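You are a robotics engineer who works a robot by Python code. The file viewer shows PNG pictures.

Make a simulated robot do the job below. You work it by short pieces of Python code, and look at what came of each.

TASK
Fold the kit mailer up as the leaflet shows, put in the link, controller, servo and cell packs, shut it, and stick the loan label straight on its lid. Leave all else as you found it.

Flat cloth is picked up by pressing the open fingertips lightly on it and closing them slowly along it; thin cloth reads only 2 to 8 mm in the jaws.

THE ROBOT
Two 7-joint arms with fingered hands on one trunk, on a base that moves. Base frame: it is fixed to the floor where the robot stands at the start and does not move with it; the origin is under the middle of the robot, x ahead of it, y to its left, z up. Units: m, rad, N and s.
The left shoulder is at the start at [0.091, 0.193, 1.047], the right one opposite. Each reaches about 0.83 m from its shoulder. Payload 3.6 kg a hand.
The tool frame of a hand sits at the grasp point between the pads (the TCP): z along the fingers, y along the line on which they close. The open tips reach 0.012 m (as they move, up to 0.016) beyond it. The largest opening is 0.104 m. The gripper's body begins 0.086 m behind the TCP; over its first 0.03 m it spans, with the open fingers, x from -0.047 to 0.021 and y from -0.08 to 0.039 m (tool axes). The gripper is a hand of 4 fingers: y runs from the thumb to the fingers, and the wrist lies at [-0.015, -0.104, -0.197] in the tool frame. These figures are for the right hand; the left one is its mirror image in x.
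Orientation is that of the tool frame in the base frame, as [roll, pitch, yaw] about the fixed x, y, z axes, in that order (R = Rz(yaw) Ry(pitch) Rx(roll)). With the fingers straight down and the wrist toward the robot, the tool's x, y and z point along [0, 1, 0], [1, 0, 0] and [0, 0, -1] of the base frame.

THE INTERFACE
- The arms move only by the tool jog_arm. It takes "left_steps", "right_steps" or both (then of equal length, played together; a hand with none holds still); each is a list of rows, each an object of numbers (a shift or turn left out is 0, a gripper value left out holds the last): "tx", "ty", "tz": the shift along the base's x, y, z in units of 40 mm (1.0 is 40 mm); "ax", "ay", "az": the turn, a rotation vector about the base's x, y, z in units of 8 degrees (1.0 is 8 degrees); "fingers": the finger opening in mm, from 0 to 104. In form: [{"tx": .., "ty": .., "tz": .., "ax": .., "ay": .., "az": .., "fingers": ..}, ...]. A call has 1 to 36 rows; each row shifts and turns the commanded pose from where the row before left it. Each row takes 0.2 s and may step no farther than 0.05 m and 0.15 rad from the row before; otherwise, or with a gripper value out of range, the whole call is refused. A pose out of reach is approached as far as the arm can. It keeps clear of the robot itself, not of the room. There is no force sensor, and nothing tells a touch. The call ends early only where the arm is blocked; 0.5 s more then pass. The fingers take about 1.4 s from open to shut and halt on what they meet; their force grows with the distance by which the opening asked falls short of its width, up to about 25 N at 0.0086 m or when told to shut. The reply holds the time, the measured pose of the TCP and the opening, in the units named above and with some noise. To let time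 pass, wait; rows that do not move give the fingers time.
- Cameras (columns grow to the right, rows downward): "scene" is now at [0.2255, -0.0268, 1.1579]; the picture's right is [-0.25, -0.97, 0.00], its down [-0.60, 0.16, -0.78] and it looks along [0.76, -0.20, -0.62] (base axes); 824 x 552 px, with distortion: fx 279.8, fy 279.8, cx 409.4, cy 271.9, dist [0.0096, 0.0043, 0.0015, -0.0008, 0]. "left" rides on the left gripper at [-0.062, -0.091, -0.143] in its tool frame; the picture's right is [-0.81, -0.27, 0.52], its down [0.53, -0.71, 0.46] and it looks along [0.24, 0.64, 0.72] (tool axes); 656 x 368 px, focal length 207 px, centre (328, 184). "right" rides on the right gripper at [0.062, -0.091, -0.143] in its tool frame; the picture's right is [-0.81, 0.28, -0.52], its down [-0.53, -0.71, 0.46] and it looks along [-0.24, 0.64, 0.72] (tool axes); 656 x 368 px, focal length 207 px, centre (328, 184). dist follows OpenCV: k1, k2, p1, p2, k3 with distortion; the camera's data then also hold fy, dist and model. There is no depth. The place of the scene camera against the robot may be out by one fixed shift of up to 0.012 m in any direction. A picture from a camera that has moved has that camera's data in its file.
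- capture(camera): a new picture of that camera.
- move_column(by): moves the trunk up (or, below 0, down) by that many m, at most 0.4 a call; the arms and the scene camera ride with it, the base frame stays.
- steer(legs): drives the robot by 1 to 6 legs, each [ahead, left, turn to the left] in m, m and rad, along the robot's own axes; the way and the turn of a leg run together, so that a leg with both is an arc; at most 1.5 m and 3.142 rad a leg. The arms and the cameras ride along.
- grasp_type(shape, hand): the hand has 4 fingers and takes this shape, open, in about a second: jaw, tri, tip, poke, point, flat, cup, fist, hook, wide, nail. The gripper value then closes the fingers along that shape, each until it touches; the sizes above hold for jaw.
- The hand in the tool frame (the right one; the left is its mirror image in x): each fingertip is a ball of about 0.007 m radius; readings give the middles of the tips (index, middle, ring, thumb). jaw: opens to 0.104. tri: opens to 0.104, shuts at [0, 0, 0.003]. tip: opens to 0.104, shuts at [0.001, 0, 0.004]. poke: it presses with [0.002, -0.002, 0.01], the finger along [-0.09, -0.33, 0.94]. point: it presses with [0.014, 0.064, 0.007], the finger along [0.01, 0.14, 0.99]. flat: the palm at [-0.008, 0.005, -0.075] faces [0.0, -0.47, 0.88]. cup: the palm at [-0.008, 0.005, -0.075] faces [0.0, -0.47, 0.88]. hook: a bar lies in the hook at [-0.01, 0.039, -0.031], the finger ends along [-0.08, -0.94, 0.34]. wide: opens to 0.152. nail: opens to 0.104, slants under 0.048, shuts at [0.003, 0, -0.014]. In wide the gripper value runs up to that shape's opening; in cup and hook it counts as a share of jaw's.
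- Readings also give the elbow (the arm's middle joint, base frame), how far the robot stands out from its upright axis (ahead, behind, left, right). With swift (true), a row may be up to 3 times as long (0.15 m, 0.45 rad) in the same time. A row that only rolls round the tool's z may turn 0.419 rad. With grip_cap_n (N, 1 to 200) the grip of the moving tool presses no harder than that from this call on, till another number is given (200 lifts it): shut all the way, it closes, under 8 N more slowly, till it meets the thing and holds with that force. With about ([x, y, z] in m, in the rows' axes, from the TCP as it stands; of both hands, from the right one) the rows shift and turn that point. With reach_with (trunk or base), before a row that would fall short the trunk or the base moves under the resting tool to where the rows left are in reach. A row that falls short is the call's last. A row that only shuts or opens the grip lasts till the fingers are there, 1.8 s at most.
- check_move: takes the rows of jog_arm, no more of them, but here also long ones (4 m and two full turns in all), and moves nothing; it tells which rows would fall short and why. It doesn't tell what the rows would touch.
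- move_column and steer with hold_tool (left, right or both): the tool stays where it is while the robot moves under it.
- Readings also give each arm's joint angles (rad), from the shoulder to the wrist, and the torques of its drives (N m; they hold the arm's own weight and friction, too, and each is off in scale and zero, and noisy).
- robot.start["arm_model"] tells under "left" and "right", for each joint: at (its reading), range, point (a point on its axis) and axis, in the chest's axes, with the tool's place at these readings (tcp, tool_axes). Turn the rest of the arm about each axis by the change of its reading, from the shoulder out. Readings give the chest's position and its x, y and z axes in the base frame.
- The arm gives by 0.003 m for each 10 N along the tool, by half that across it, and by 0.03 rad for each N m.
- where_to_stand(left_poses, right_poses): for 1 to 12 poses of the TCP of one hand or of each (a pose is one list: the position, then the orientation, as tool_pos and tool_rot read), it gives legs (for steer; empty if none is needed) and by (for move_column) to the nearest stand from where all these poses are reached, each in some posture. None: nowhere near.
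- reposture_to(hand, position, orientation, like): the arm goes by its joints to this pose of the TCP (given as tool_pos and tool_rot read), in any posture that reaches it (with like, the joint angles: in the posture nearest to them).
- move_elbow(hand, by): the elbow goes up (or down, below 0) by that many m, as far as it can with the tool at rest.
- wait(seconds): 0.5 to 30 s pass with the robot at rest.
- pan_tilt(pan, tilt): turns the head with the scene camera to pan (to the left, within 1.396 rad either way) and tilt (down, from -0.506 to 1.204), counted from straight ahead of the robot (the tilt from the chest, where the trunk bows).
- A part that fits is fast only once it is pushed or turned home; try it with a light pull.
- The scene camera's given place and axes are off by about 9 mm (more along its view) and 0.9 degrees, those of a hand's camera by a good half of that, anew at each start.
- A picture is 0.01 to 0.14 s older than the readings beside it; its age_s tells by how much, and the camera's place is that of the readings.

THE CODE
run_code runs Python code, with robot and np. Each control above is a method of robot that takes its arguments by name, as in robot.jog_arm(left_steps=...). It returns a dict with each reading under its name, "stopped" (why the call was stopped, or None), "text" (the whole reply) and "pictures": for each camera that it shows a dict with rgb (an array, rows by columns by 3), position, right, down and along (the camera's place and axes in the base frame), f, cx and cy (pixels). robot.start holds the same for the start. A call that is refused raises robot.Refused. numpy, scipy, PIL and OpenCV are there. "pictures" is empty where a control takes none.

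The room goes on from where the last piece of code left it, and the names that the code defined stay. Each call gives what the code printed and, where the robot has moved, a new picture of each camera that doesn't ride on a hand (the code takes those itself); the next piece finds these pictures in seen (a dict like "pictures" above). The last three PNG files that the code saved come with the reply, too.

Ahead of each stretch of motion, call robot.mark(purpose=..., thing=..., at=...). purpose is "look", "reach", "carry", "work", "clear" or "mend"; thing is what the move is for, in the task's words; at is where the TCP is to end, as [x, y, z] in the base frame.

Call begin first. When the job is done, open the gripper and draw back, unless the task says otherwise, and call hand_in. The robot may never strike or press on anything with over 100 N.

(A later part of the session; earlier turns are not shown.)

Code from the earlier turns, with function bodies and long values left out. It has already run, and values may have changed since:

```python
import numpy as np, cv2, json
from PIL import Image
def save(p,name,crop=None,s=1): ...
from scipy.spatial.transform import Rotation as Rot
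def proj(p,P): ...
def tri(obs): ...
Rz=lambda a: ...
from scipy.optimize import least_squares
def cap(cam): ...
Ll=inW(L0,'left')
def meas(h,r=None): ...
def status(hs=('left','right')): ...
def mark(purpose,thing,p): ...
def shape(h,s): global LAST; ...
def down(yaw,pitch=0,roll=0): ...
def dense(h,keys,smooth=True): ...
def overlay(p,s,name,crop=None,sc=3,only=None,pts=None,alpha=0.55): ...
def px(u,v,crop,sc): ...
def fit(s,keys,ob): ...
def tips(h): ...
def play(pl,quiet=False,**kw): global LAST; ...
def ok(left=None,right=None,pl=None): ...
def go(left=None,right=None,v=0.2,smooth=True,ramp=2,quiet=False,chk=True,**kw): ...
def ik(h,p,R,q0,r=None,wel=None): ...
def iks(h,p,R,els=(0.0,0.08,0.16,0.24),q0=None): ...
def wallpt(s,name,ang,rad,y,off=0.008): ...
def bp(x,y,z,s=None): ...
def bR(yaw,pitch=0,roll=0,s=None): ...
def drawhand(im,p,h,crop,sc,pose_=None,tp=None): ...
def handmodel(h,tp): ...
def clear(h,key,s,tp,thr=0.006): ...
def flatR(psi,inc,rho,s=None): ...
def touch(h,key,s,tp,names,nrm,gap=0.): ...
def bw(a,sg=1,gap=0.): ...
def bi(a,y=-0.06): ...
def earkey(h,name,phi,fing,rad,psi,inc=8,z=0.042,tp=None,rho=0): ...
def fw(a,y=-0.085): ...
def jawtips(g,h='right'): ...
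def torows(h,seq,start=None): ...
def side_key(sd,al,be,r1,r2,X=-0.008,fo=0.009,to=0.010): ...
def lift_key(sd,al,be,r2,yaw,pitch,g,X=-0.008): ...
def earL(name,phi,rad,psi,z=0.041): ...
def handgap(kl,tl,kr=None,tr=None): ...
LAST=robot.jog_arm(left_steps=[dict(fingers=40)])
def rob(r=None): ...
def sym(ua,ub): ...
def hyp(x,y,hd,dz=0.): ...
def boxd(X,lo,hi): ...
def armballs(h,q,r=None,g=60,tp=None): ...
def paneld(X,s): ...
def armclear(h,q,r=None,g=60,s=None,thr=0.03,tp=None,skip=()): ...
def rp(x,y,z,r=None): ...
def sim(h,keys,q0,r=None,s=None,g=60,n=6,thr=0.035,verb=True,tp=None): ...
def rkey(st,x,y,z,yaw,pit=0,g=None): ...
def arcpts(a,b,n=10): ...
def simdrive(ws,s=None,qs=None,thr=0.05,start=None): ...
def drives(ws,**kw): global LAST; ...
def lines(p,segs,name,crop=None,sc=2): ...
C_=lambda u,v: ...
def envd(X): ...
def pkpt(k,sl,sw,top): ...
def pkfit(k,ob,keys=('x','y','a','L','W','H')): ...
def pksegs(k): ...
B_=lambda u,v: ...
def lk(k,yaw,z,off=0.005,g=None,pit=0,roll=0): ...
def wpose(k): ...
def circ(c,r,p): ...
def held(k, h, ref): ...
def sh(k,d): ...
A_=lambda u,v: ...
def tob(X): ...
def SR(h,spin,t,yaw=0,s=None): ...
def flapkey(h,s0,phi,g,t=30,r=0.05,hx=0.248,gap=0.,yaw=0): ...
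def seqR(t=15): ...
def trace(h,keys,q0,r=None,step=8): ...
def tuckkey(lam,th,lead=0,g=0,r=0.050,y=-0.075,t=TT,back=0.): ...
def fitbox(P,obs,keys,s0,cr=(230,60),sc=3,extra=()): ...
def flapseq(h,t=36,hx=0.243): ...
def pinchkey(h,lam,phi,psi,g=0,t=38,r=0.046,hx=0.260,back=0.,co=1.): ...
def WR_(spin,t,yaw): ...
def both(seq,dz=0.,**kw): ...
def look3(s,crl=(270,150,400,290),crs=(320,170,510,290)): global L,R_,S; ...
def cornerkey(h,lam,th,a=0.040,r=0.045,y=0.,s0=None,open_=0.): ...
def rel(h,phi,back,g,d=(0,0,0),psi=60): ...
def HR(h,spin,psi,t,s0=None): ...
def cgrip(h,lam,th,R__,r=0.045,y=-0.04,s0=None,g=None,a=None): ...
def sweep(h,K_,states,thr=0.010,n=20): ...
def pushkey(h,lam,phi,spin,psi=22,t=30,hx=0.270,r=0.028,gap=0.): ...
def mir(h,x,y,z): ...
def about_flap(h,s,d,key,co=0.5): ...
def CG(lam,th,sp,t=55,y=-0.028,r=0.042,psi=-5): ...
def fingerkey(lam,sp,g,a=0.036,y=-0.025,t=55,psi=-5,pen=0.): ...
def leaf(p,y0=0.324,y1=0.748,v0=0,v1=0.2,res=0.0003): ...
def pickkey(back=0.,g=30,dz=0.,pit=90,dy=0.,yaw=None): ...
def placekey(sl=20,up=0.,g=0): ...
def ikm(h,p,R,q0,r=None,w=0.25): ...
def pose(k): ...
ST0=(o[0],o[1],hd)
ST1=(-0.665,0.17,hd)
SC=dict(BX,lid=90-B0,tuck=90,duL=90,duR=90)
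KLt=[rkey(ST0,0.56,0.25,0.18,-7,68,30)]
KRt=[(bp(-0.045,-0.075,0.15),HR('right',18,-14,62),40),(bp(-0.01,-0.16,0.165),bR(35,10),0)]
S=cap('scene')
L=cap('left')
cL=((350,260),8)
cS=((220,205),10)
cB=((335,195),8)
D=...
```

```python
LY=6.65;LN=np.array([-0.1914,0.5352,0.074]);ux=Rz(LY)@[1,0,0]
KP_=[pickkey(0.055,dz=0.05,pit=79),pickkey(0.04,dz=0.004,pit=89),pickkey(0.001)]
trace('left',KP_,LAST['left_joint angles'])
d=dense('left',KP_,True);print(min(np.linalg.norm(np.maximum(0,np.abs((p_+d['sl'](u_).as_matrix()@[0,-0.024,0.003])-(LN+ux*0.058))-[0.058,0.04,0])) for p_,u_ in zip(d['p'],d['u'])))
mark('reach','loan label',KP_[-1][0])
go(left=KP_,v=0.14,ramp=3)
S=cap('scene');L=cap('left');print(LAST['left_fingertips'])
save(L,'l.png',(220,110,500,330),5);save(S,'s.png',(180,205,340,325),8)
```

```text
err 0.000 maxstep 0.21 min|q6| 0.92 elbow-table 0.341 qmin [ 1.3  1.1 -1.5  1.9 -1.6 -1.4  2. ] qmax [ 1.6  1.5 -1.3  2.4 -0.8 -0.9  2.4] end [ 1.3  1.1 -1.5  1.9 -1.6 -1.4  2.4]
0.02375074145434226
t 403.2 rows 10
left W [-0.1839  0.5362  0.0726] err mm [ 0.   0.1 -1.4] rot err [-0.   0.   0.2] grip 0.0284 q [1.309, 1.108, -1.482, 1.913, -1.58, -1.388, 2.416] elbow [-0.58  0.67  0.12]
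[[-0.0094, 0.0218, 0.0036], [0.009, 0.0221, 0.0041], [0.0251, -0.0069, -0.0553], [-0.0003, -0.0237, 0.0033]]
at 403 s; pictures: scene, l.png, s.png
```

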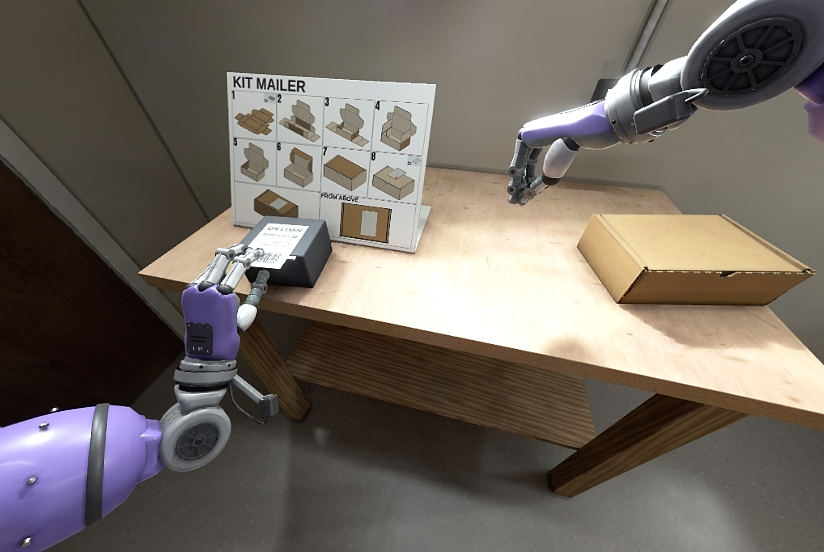

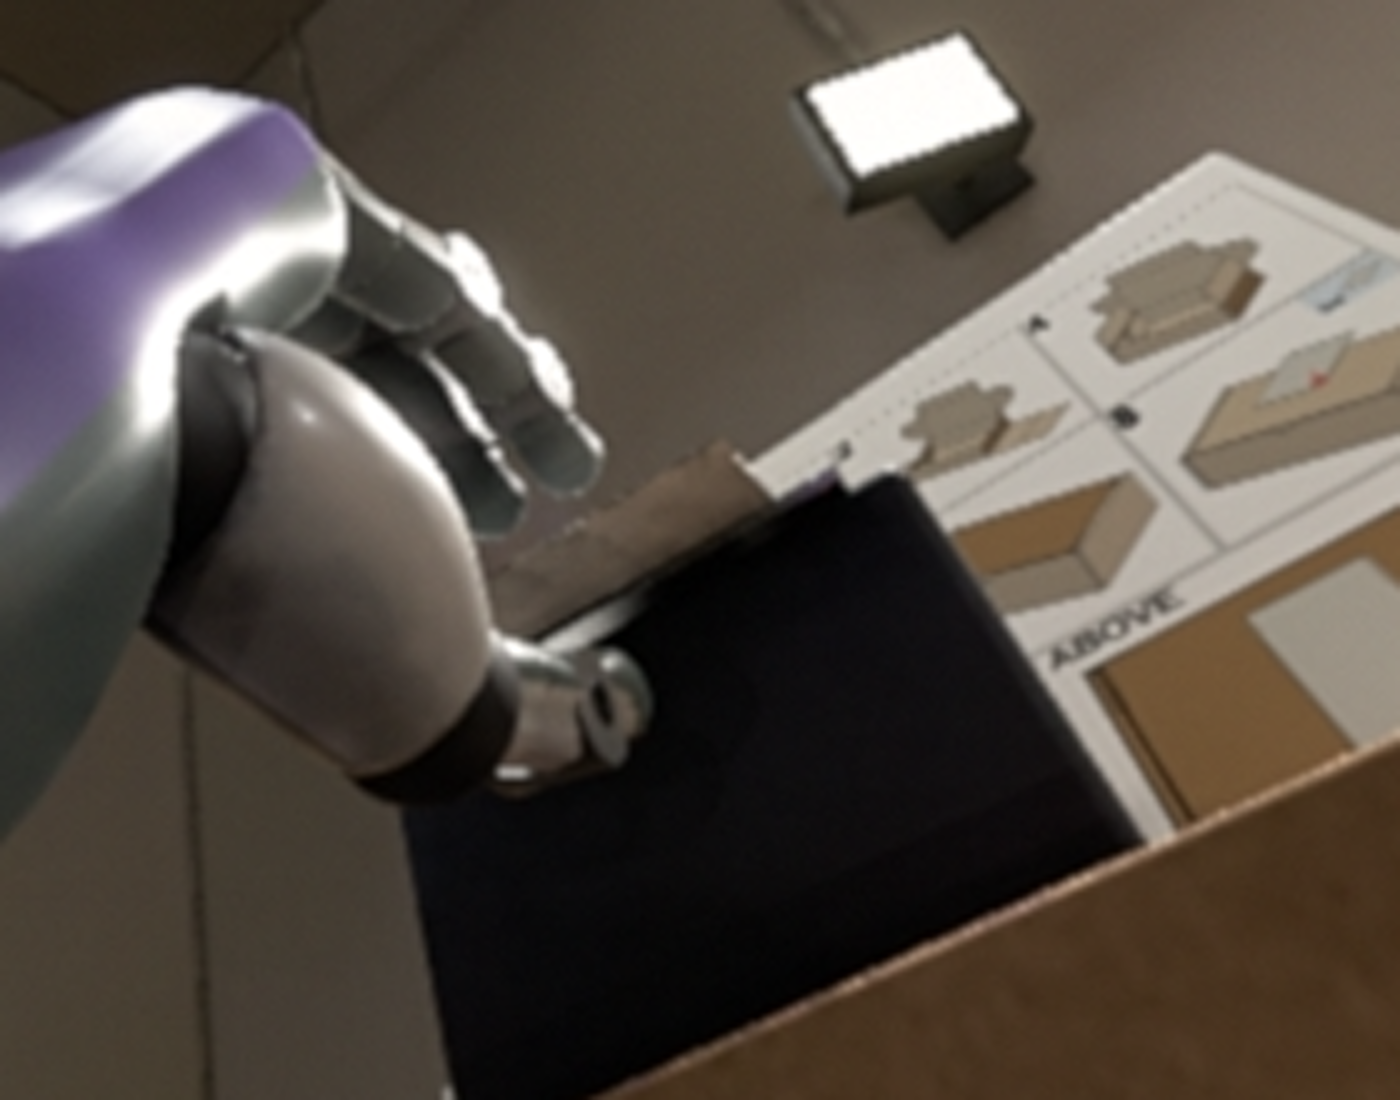

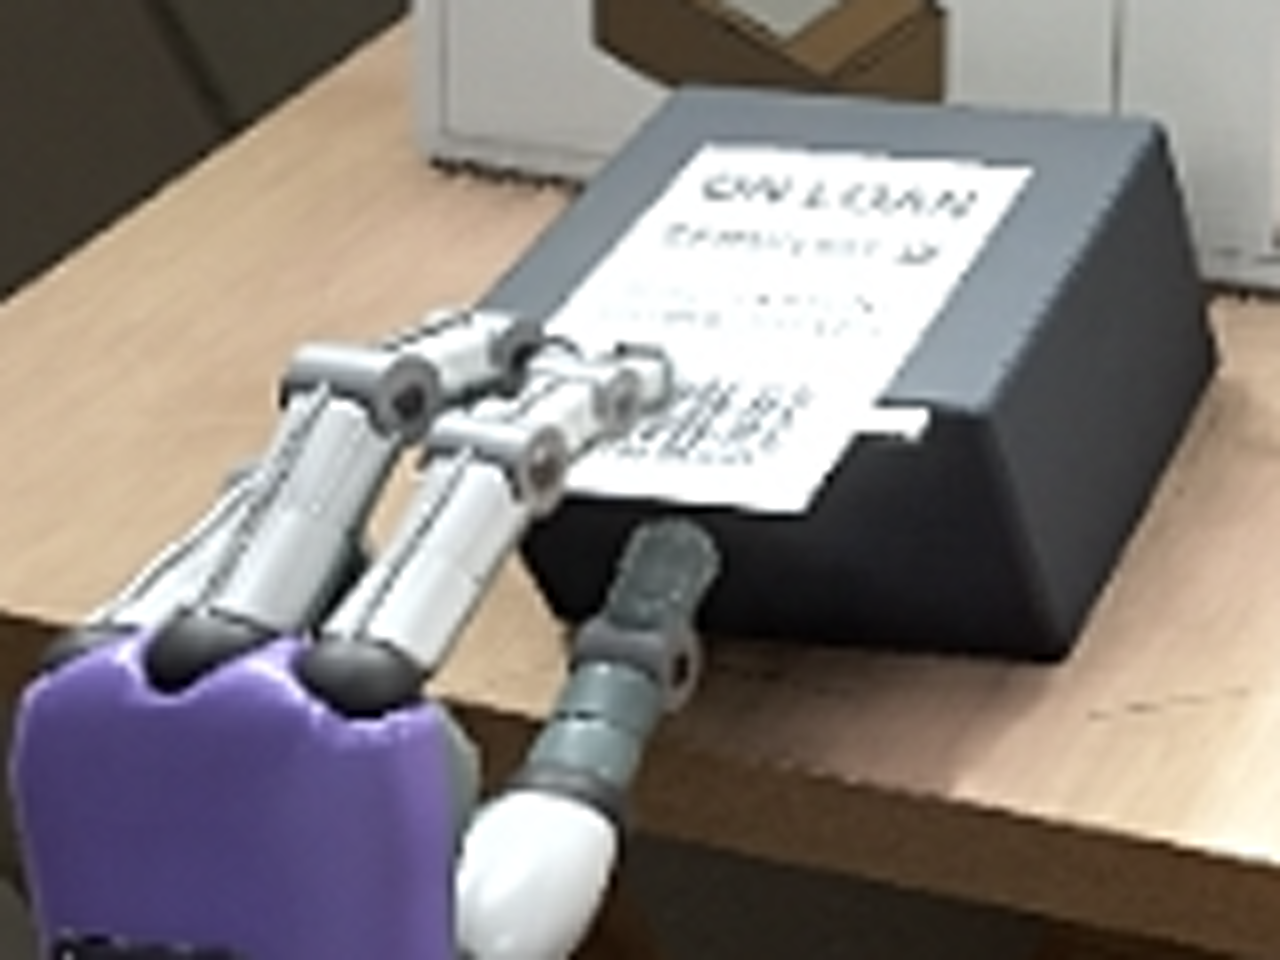

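```python
kp=sh(pickkey(0.001,g=0),[0,0,0.0025])
go(left=[kp],v=0.004,ramp=0,grip_cap_n=8)
print(LAST['left_fingertips'])
L0=cap('left');S0_=cap('scene')
save(L0,'l.png',(220,110,500,330),4);save(S0_,'s.png',(180,205,340,325),6)
```

```text
t 407.5 rows 13
left W [-0.1842  0.5369  0.075 ] err mm [-0.3  0.9 -1.5] rot err [0.  0.1 0.1] grip 0.0 q [1.311, 1.112, -1.478, 1.922, -1.576, -1.382, 2.412] elbow [-0.58  0.67  0.12]
[[-0.0093, 0.006, 0.004], [0.0086, 0.0064, 0.0041], [0.0244, -0.0068, -0.0582], [-0.0004, -0.0058, 0.0031]]
at 407 s; pictures: scene, l.png, s.png
```

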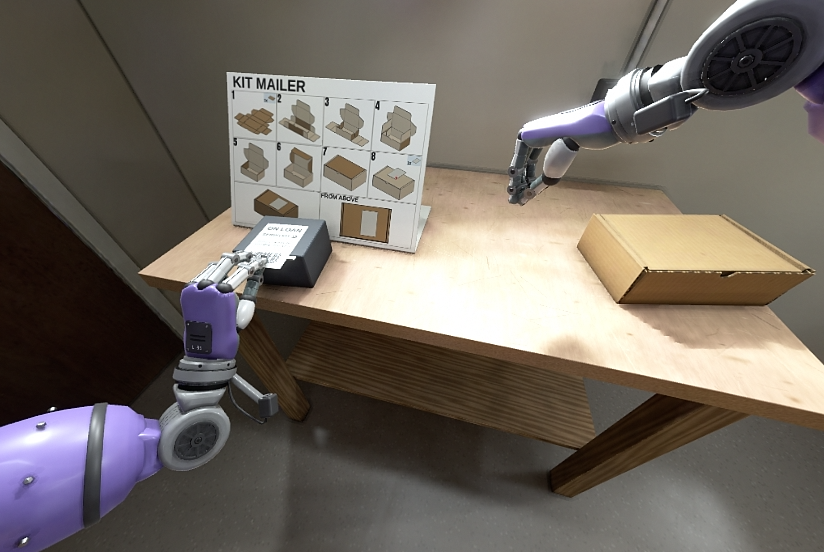

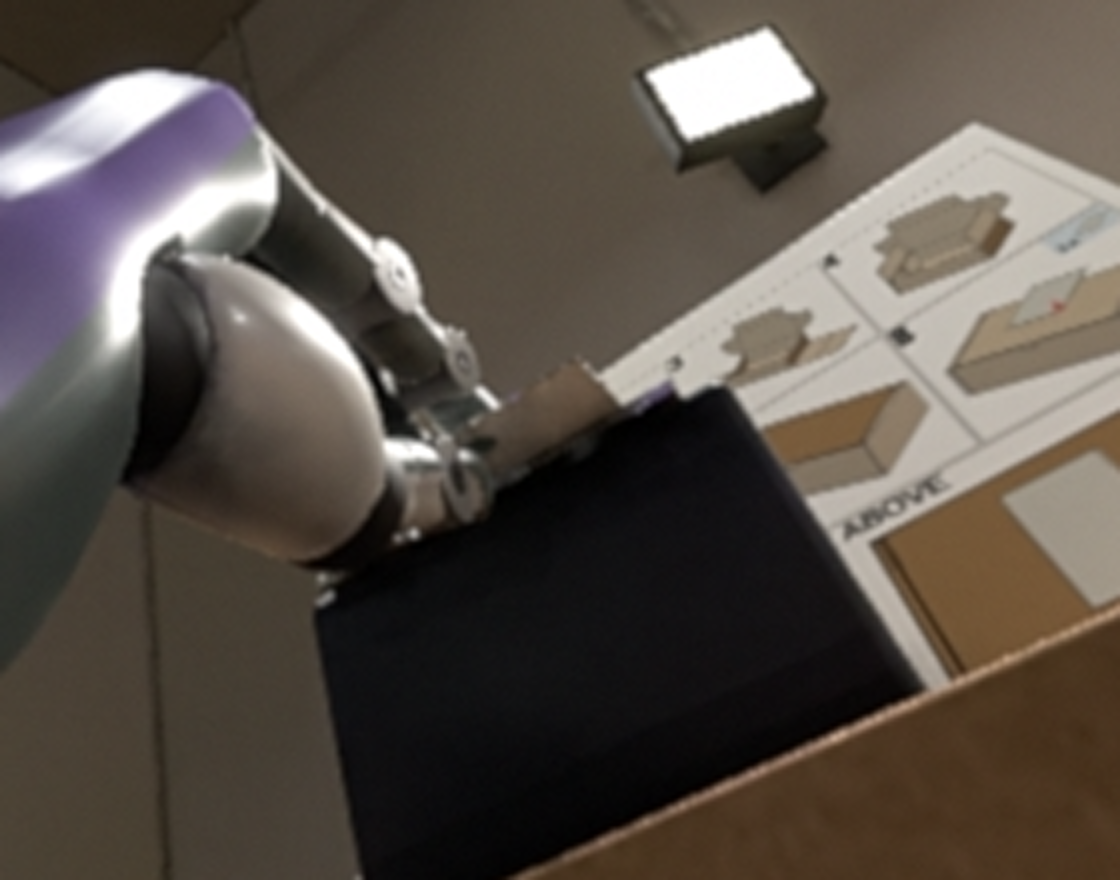

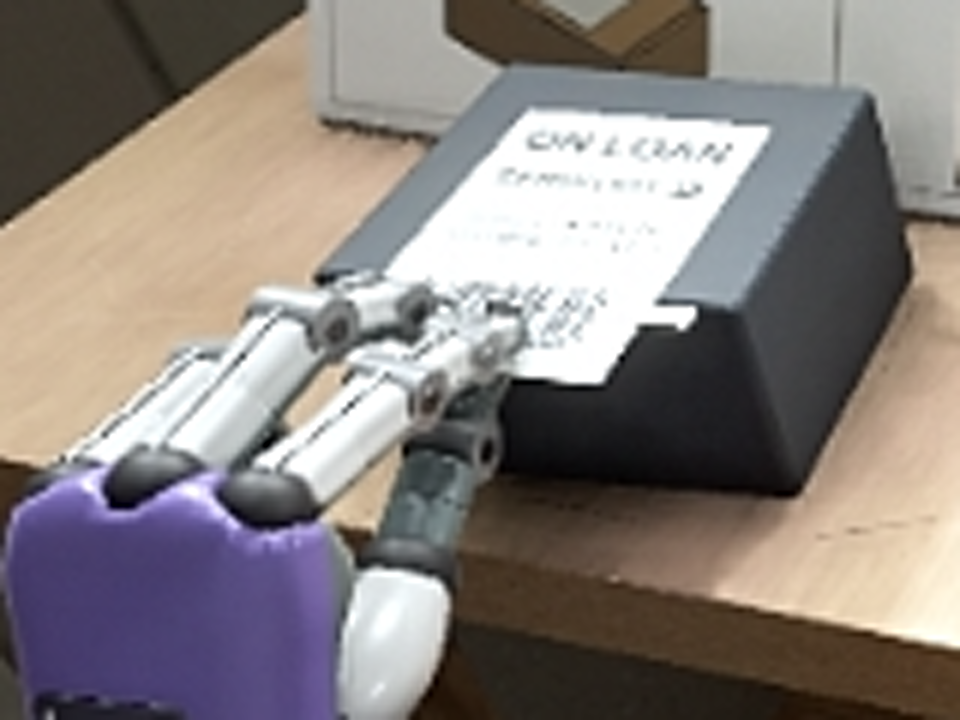

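```python
def peel(a,up=0.,back=0.):
    F=LN+ux*(0.1155-back)+[0,0,0.0025+up];R__=down(LY,90-a);return (F-R__@[0,0,0.0035+0.1045],R__,0)
mark('carry','loan label',placekey()[0])
go(left=[peel(6,0.002),peel(12,0.010,0.002)],v=0.06,ramp=2)
print(LAST['left_fingertips'])
L=cap('left');S=cap('scene');R_=cap('right')
save(L,'l.png',(220,110,500,330),4);save(S,'s.png',(180,185,340,305),7);save(R_,'r.png',None,2)
```

```text
t 409.4 rows 8
left W [-0.185   0.5363  0.1089] err mm [-1.5  0.1 -0.1] rot err [-0.   0.  -0.1] grip 0.0 q [1.379, 1.271, -1.419, 2.178, -1.288, -1.162, 2.25] elbow [-0.61  0.69  0.16]
[[-0.0093, 0.006, 0.004], [0.0094, 0.005, 0.0031], [0.0246, -0.0035, -0.0661], [-0.0004, -0.0058, 0.0031]]
at 409 s; pictures: scene, l.png, s.png, r.png
```

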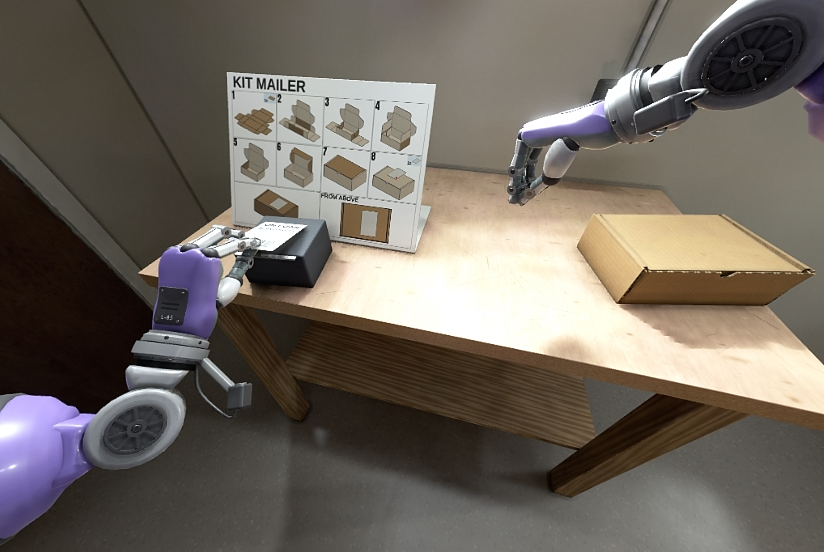

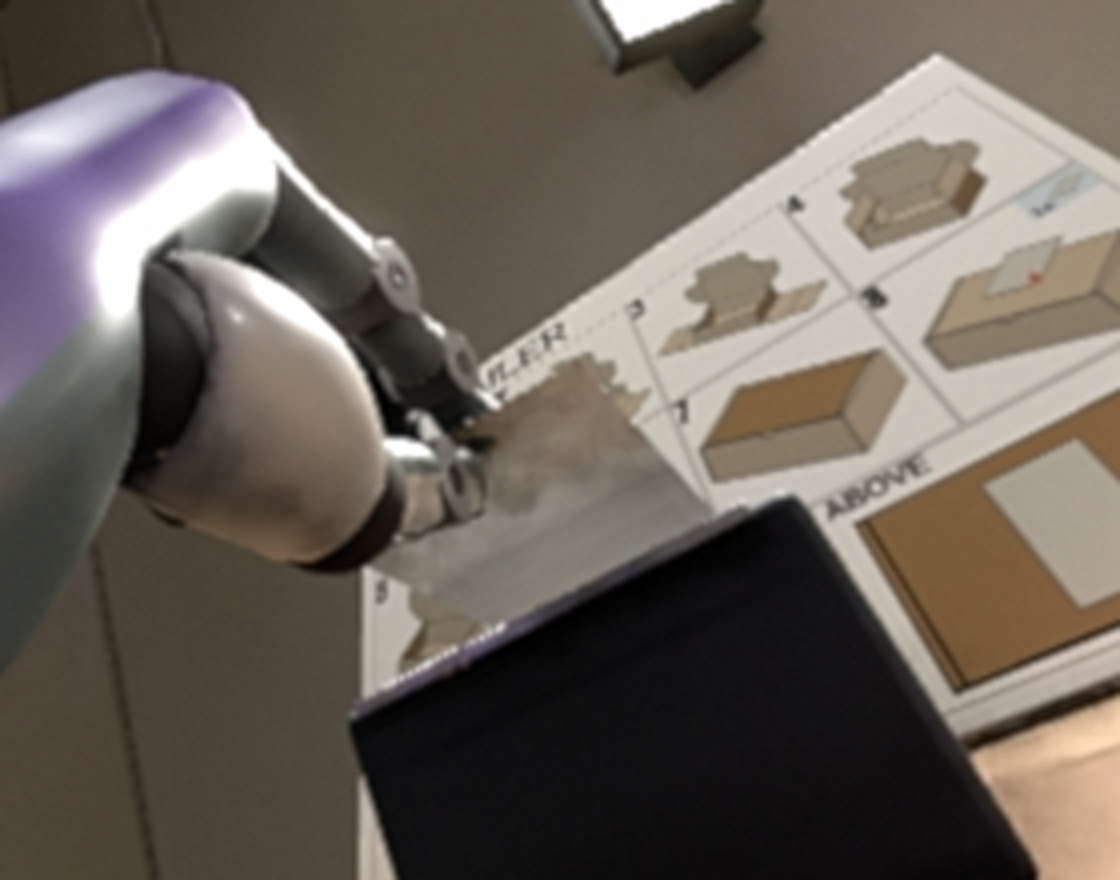

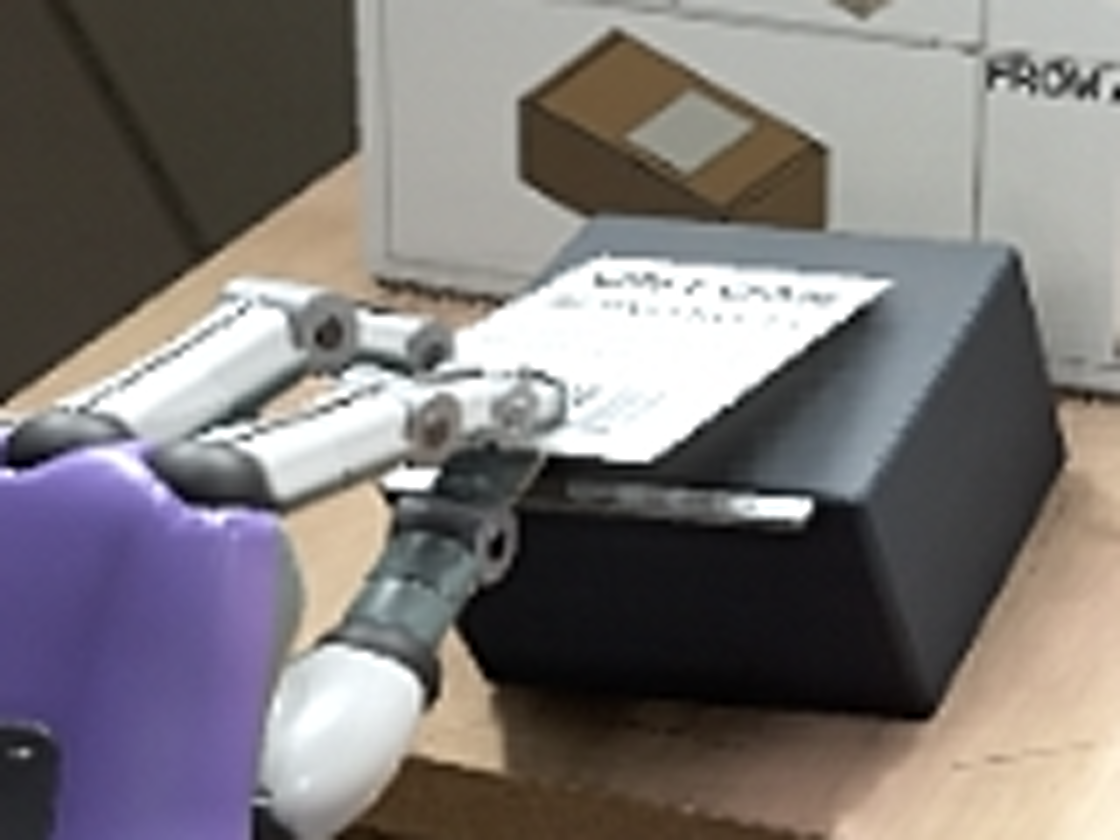

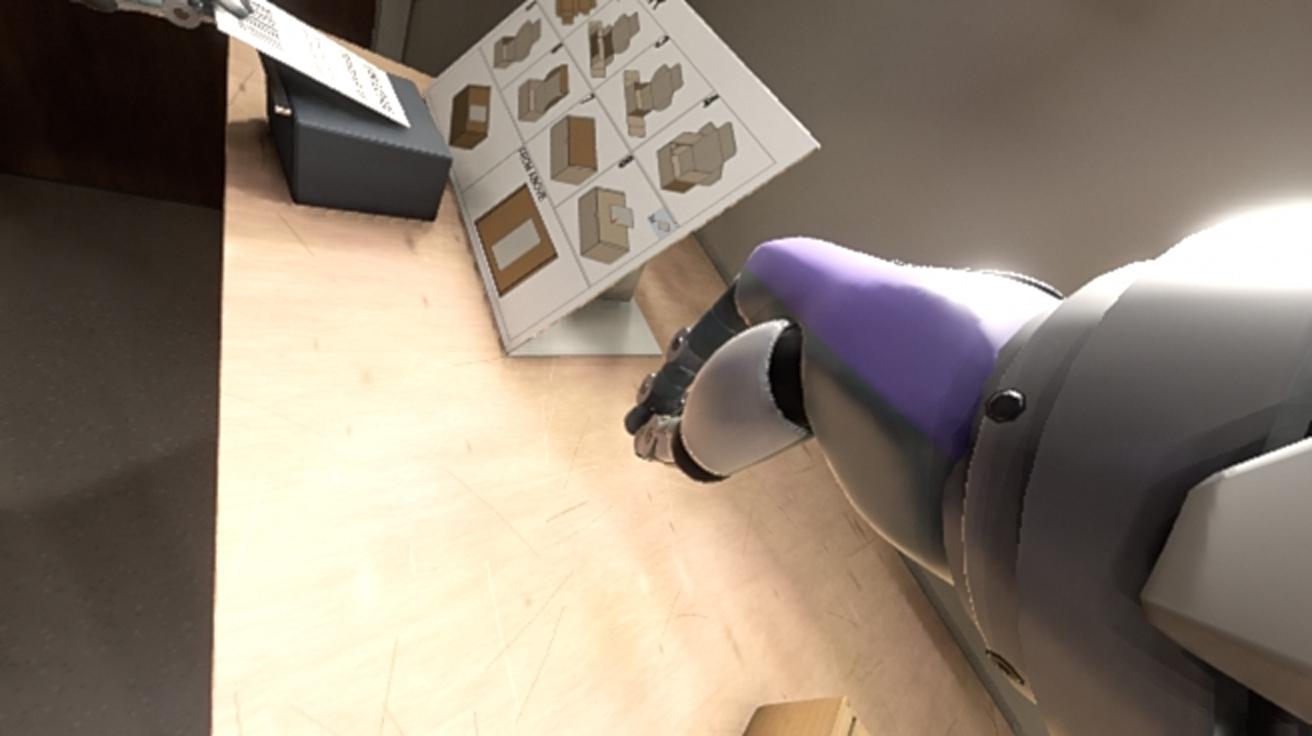

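```python
o,hd=rob();STn=(o[0],o[1],hd)
KC_=[peel(16,0.04,0.0),rkey(STn,0.555,0.10,0.165,-3,72,0),rkey(STn,0.566,-0.015,0.16,-0.5,72,0)]
q=trace('left',KC_,LAST['left_joint angles']);sim('left',KC_,LAST['left_joint angles'],g=0,thr=0.05)
print(handgap(KC_[-1],jawtips(0,'left')))
simdrive([ST0],s=SC,qs={'left':q})
d=dense('left',KC_,True);far=np.array([p_+d['sl'](u_).as_matrix()@[x_,-0.005,0.108] for p_,u_ in zip(d['p'],d['u']) for x_ in(-0.04,0.04)]);print({k:round(float(v.min()),3) for k,v in envd(far).items()})
print(ok(left=KC_))
```

```text
err 0.000 maxstep 0.22 min|q6| 1.06 elbow-table 0.162 qmin [ 1.4  0.4 -1.4  2.1 -1.3 -1.6  1.4] qmax [ 1.6  1.3 -1.4  2.4 -0.8 -1.1  2.2] end [ 1.6  0.4 -1.4  2.1 -0.9 -1.6  1.4]
[-0.18   0.537  0.146] q [ 1.47  1.34 -1.36  2.29 -1.07 -1.06  2.13] err 0.000 el [-0.62  0.7   0.19] {'disp:T1': 20, 'disp:T2': 39}
[-0.152  0.41   0.165] q [ 1.55  0.85 -1.38  2.37 -0.83 -1.39  1.54] err 0.000 el [-0.5   0.64  0.12] {}
[-0.113  0.301  0.16 ] q [ 1.57  0.4  -1.42  2.13 -0.87 -1.56  1.36] err 0.000 el [-0.41  0.54  0.08] {}
0.113
(np.float64(-0.5558517248748878), np.float64(-0.27189871267369436), np.float64(13.647854680016211)) {'l.box.front': (50, 'T2'), 'l.box.spL': (49, 'T2'), 'l.box.siL': (49, 'T2')}
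{'leaflet': 0.063, 'foot': 0.101, 'strut': 0.113, 'disp': 0.007, 'table': 0.082, 'wall': 0.425, 'lamp': 0.423, 'lwall': 0.802, 'handle': 0.742}
True
at 409 s; pictures: scene
```

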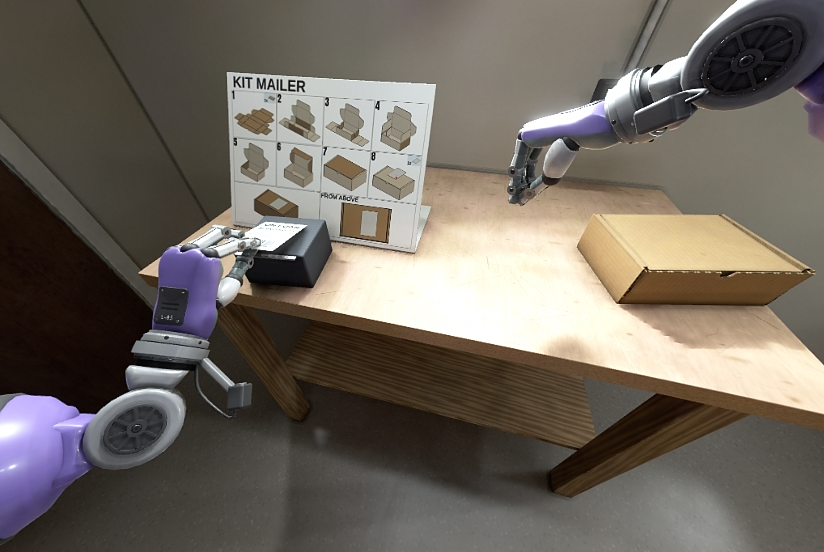

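```python
go(left=KC_,v=0.16,ramp=3)
print(LAST['left_fingertips'])
L=cap('left');S=cap('scene');R_=cap('right')
m=meas('left');LB=np.array([[x_,0,z_] for x_,z_ in[(-0.0385,-0.0075),(0.0385,-0.0075),(0.0385,0.108),(-0.0385,0.108)]])@m[1].T+m[0]
def poly(p,P,name,crop,sc,col=(0,90,255)):
    im=cv2.resize(p['rgb'][crop[1]:crop[3],crop[0]:crop[2]],None,fx=sc,fy=sc,interpolation=cv2.INTER_CUBIC)
    for Q_ in (P if isinstance(P,list) else [P]):
        uv=(proj(p,Q_)-crop[:2]+0.5)*sc-0.5;cv2.polylines(im,[(uv*16).astype(np.int32)],True,col,1,cv2.LINE_AA,4)
    if name: Image.fromarray(im).save(name)
    return im
poly(L,LB,'l.png',(270,150,470,300),6);poly(S,LB,'s.png',(350,170,500,290),8);poly(R_,LB,'r.png',(60,0,360,220),4)
```

```text
t 412.3 rows 12
left W [-0.1155  0.3009  0.1599] err mm [-2.4 -0.2 -0.1] rot err [-0.  -0.1  0.2] grip 0.0 q [1.576, 0.401, -1.428, 2.136, -0.88, -1.569, 1.365] elbow [-0.4   0.54  0.08]
[[-0.0093, 0.006, 0.004], [0.0094, 0.005, 0.0031], [0.0246, -0.0035, -0.0661], [-0.0004, -0.0058, 0.0031]]
at 412 s; pictures: scene, l.png, s.png, r.png
```

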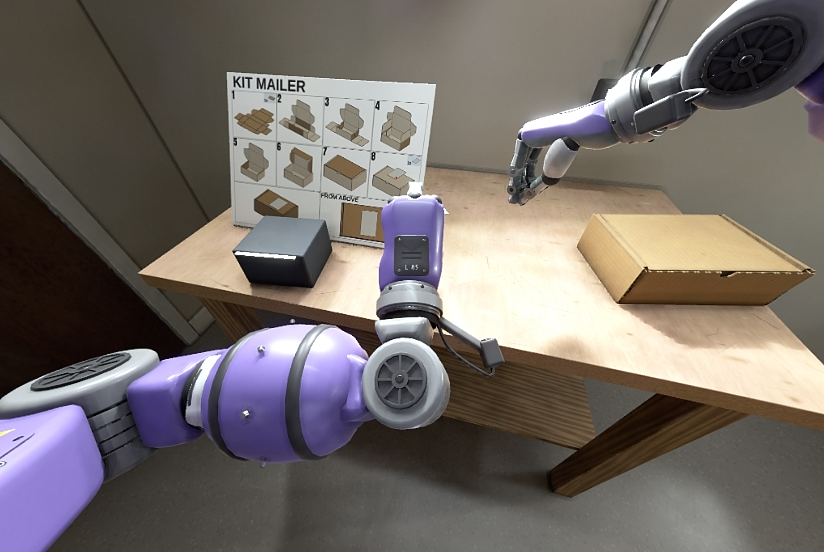

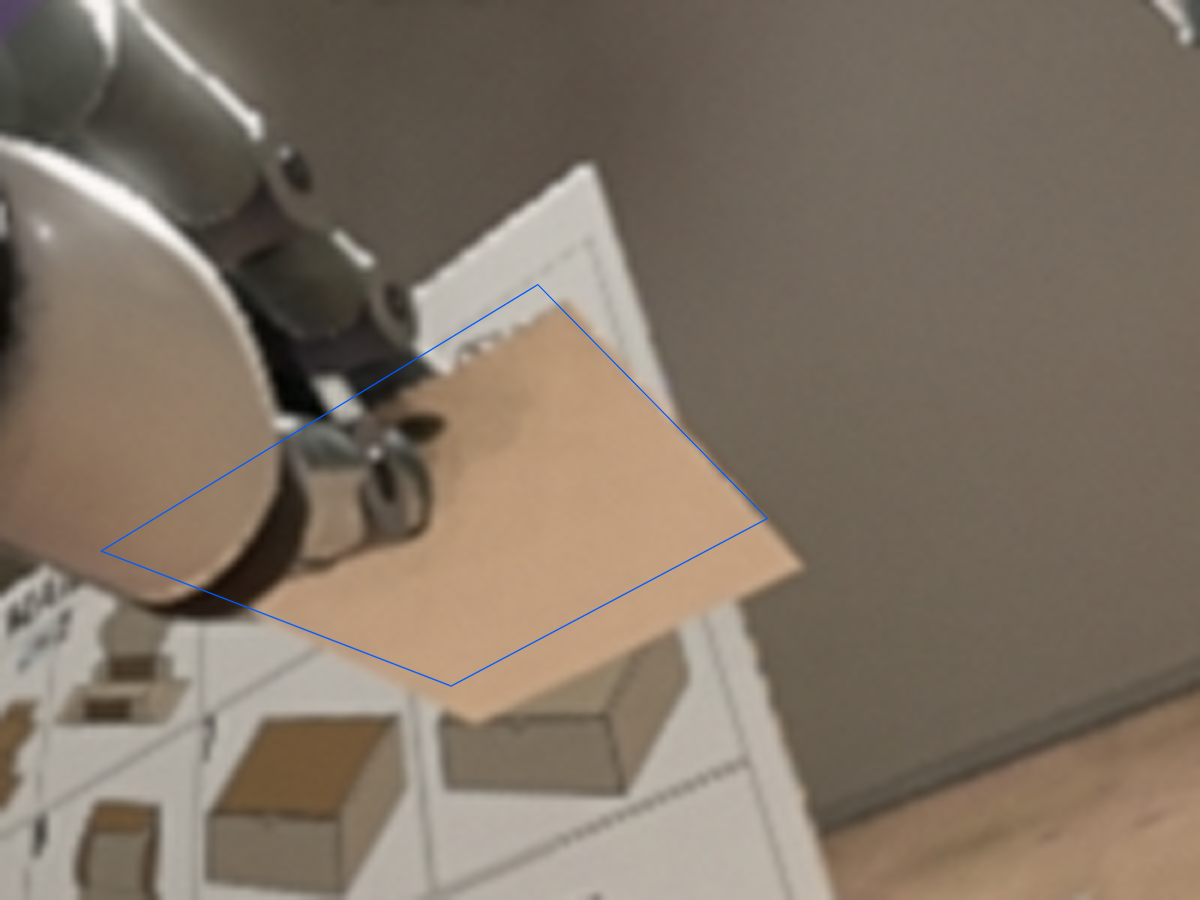

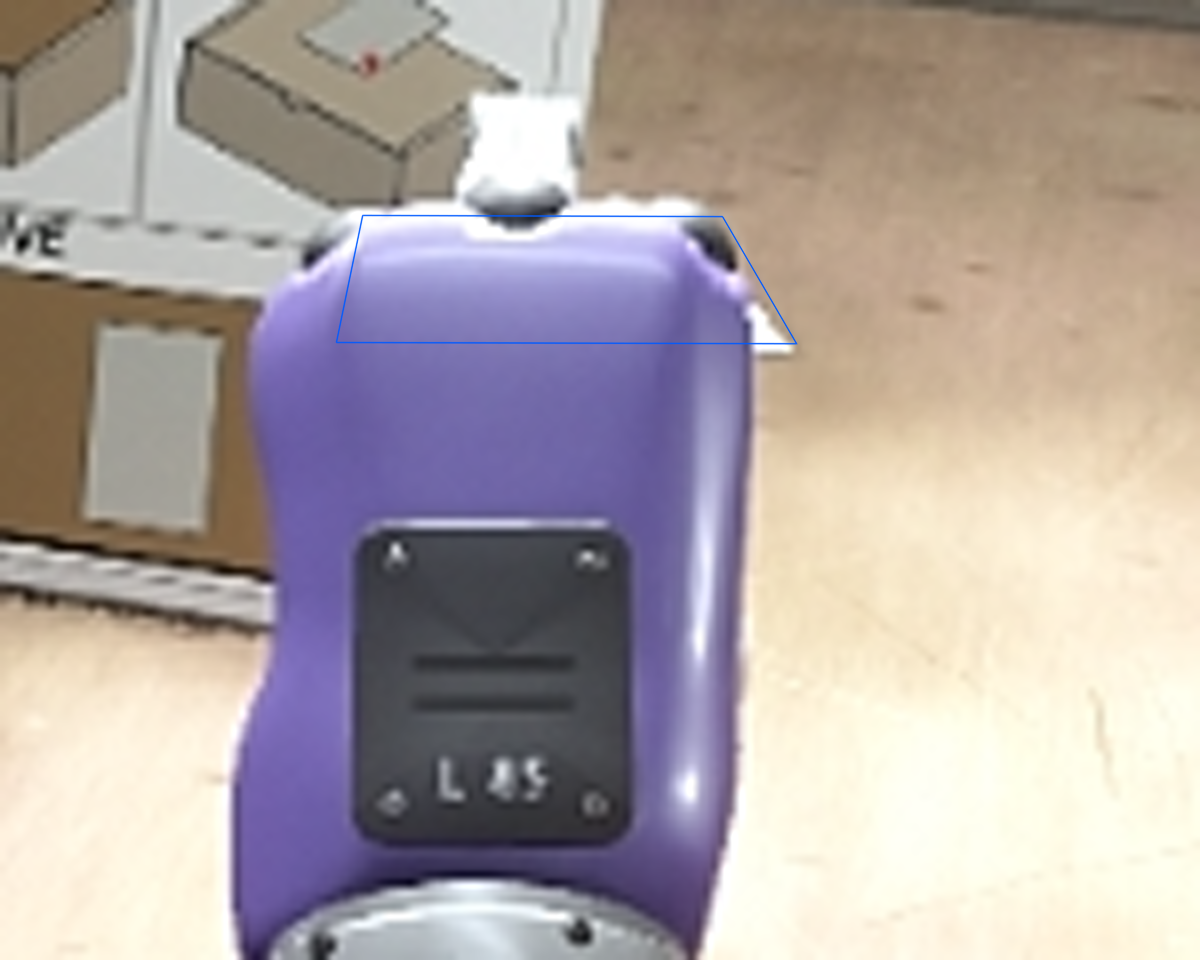

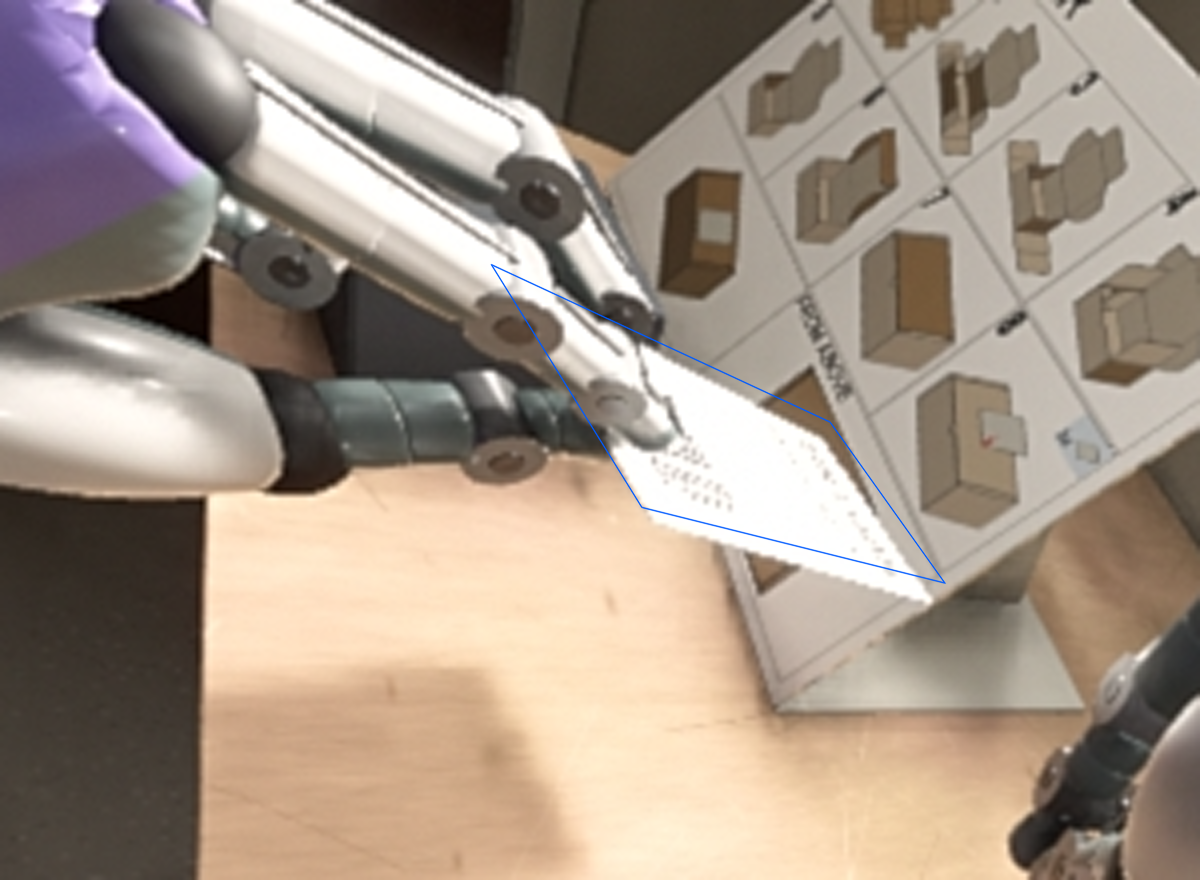

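```python
LC={'NR':(-0.0385,-0.05775),'NL':(0.0385,-0.05775),'FL':(0.0385,0.05775),'FR':(-0.0385,0.05775)}
def labpts(x,m,names=('NR','NL','FL','FR')):
    Rl=Rot.from_rotvec(np.radians(x[3:])).as_matrix();return (np.array([[LC[n][0],0,LC[n][1]] for n in names])@Rl.T+x[:3])@m[1].T+m[0]
def labfit(obs,m,x0):
    def f(x):
        o=[(proj(p,labpts(x,m,[n]))[0]-uv)*w for p,n,uv,w in obs];pin=(Rot.from_rotvec(np.radians(x[3:])).as_matrix().T@(np.array([0,0,0.0035])-x[:3]))[1]
        return np.r_[np.concatenate(o),pin*700,(x[2]-0.050)*200]
    so=least_squares(f,x0,x_scale=[.001]*3+[1]*3);print('label in tool',so.x[:3].round(4),so.x[3:].round(1),'res',so.fun.round(1));return so.x
cl=((270,150),6);crr=((60,0),4)
XL=labfit([(L,'NR',px(568,298,*cl),1),(L,'FR',px(803,567,*cl),1),(L,'FL',px(478,724,*cl),1),(R_,'NR',px(650,518,*crr),.4),(R_,'FR',px(933,603,*crr),.4),(R_,'FL',px(822,440,*crr),.4),(S,'NR',px(795,350,(350,170),8),.7)],m,np.array([0,-0.005,0.05,5,0,0.]))
print(labpts(XL,m).round(4))
drives([ST0])
L=cap('left');S=cap('scene');R_=cap('right');status()
m=meas('left');print(np.array([tob(x) for x in labpts(XL,m)]).round(4))
overlay(S,SC,'s.png',(300,160,520,320),6,only=['lid','front','soL','soR'])
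overlay(L,SC,'l.png',(230,170,600,368),4,only=['lid','front','soL','soR'],pts=list(labpts(XL,m)));overlay(R_,SC,'r.png',(60,0,420,260),4,only=['lid','front','soL','soR'],pts=list(labpts(XL,m)))
```

```text
label in tool [-0.0015 -0.005   0.0538] [4.5 0.2 1.9] res [-0.6  0.   0.1  0.  -0.5 -0.2  0.7  0.4 -0.2  0.5  0.2  0.4  0.7 -0.2
  0.7  0.8]
[[-0.1097  0.2609  0.1595]
 [-0.1276  0.3357  0.1619]
 [-0.0241  0.3619  0.1178]
 [-0.0062  0.2871  0.1155]]
t 416.6 stopped None (array([-0.55415659, -0.26193997, -0.8       ]), np.float64(13.87703779806854))
left W [-0.007  -0.1439  0.1613] err mm [0. 0. 0.] rot err [0. 0. 0.] grip 0.0 q [1.576, 0.403, -1.426, 2.136, -0.88, -1.567, 1.367] elbow [-0.3   0.1   0.08]
right W [ 0.0634 -0.2755  0.165 ] err mm [0. 0. 0.] rot err [0. 0. 0.] grip 0.0002 q [2.616, 0.979, -1.836, 1.803, 1.625, -0.806, 0.269] elbow [-0.19 -0.62  0.32]
[[-0.0541 -0.0449  0.1609]
 [-0.0543  0.032   0.1633]
 [ 0.0525  0.0336  0.1191]
 [ 0.0526 -0.0433  0.1168]]
at 417 s; pictures: scene, s.png, l.png, r.png
```

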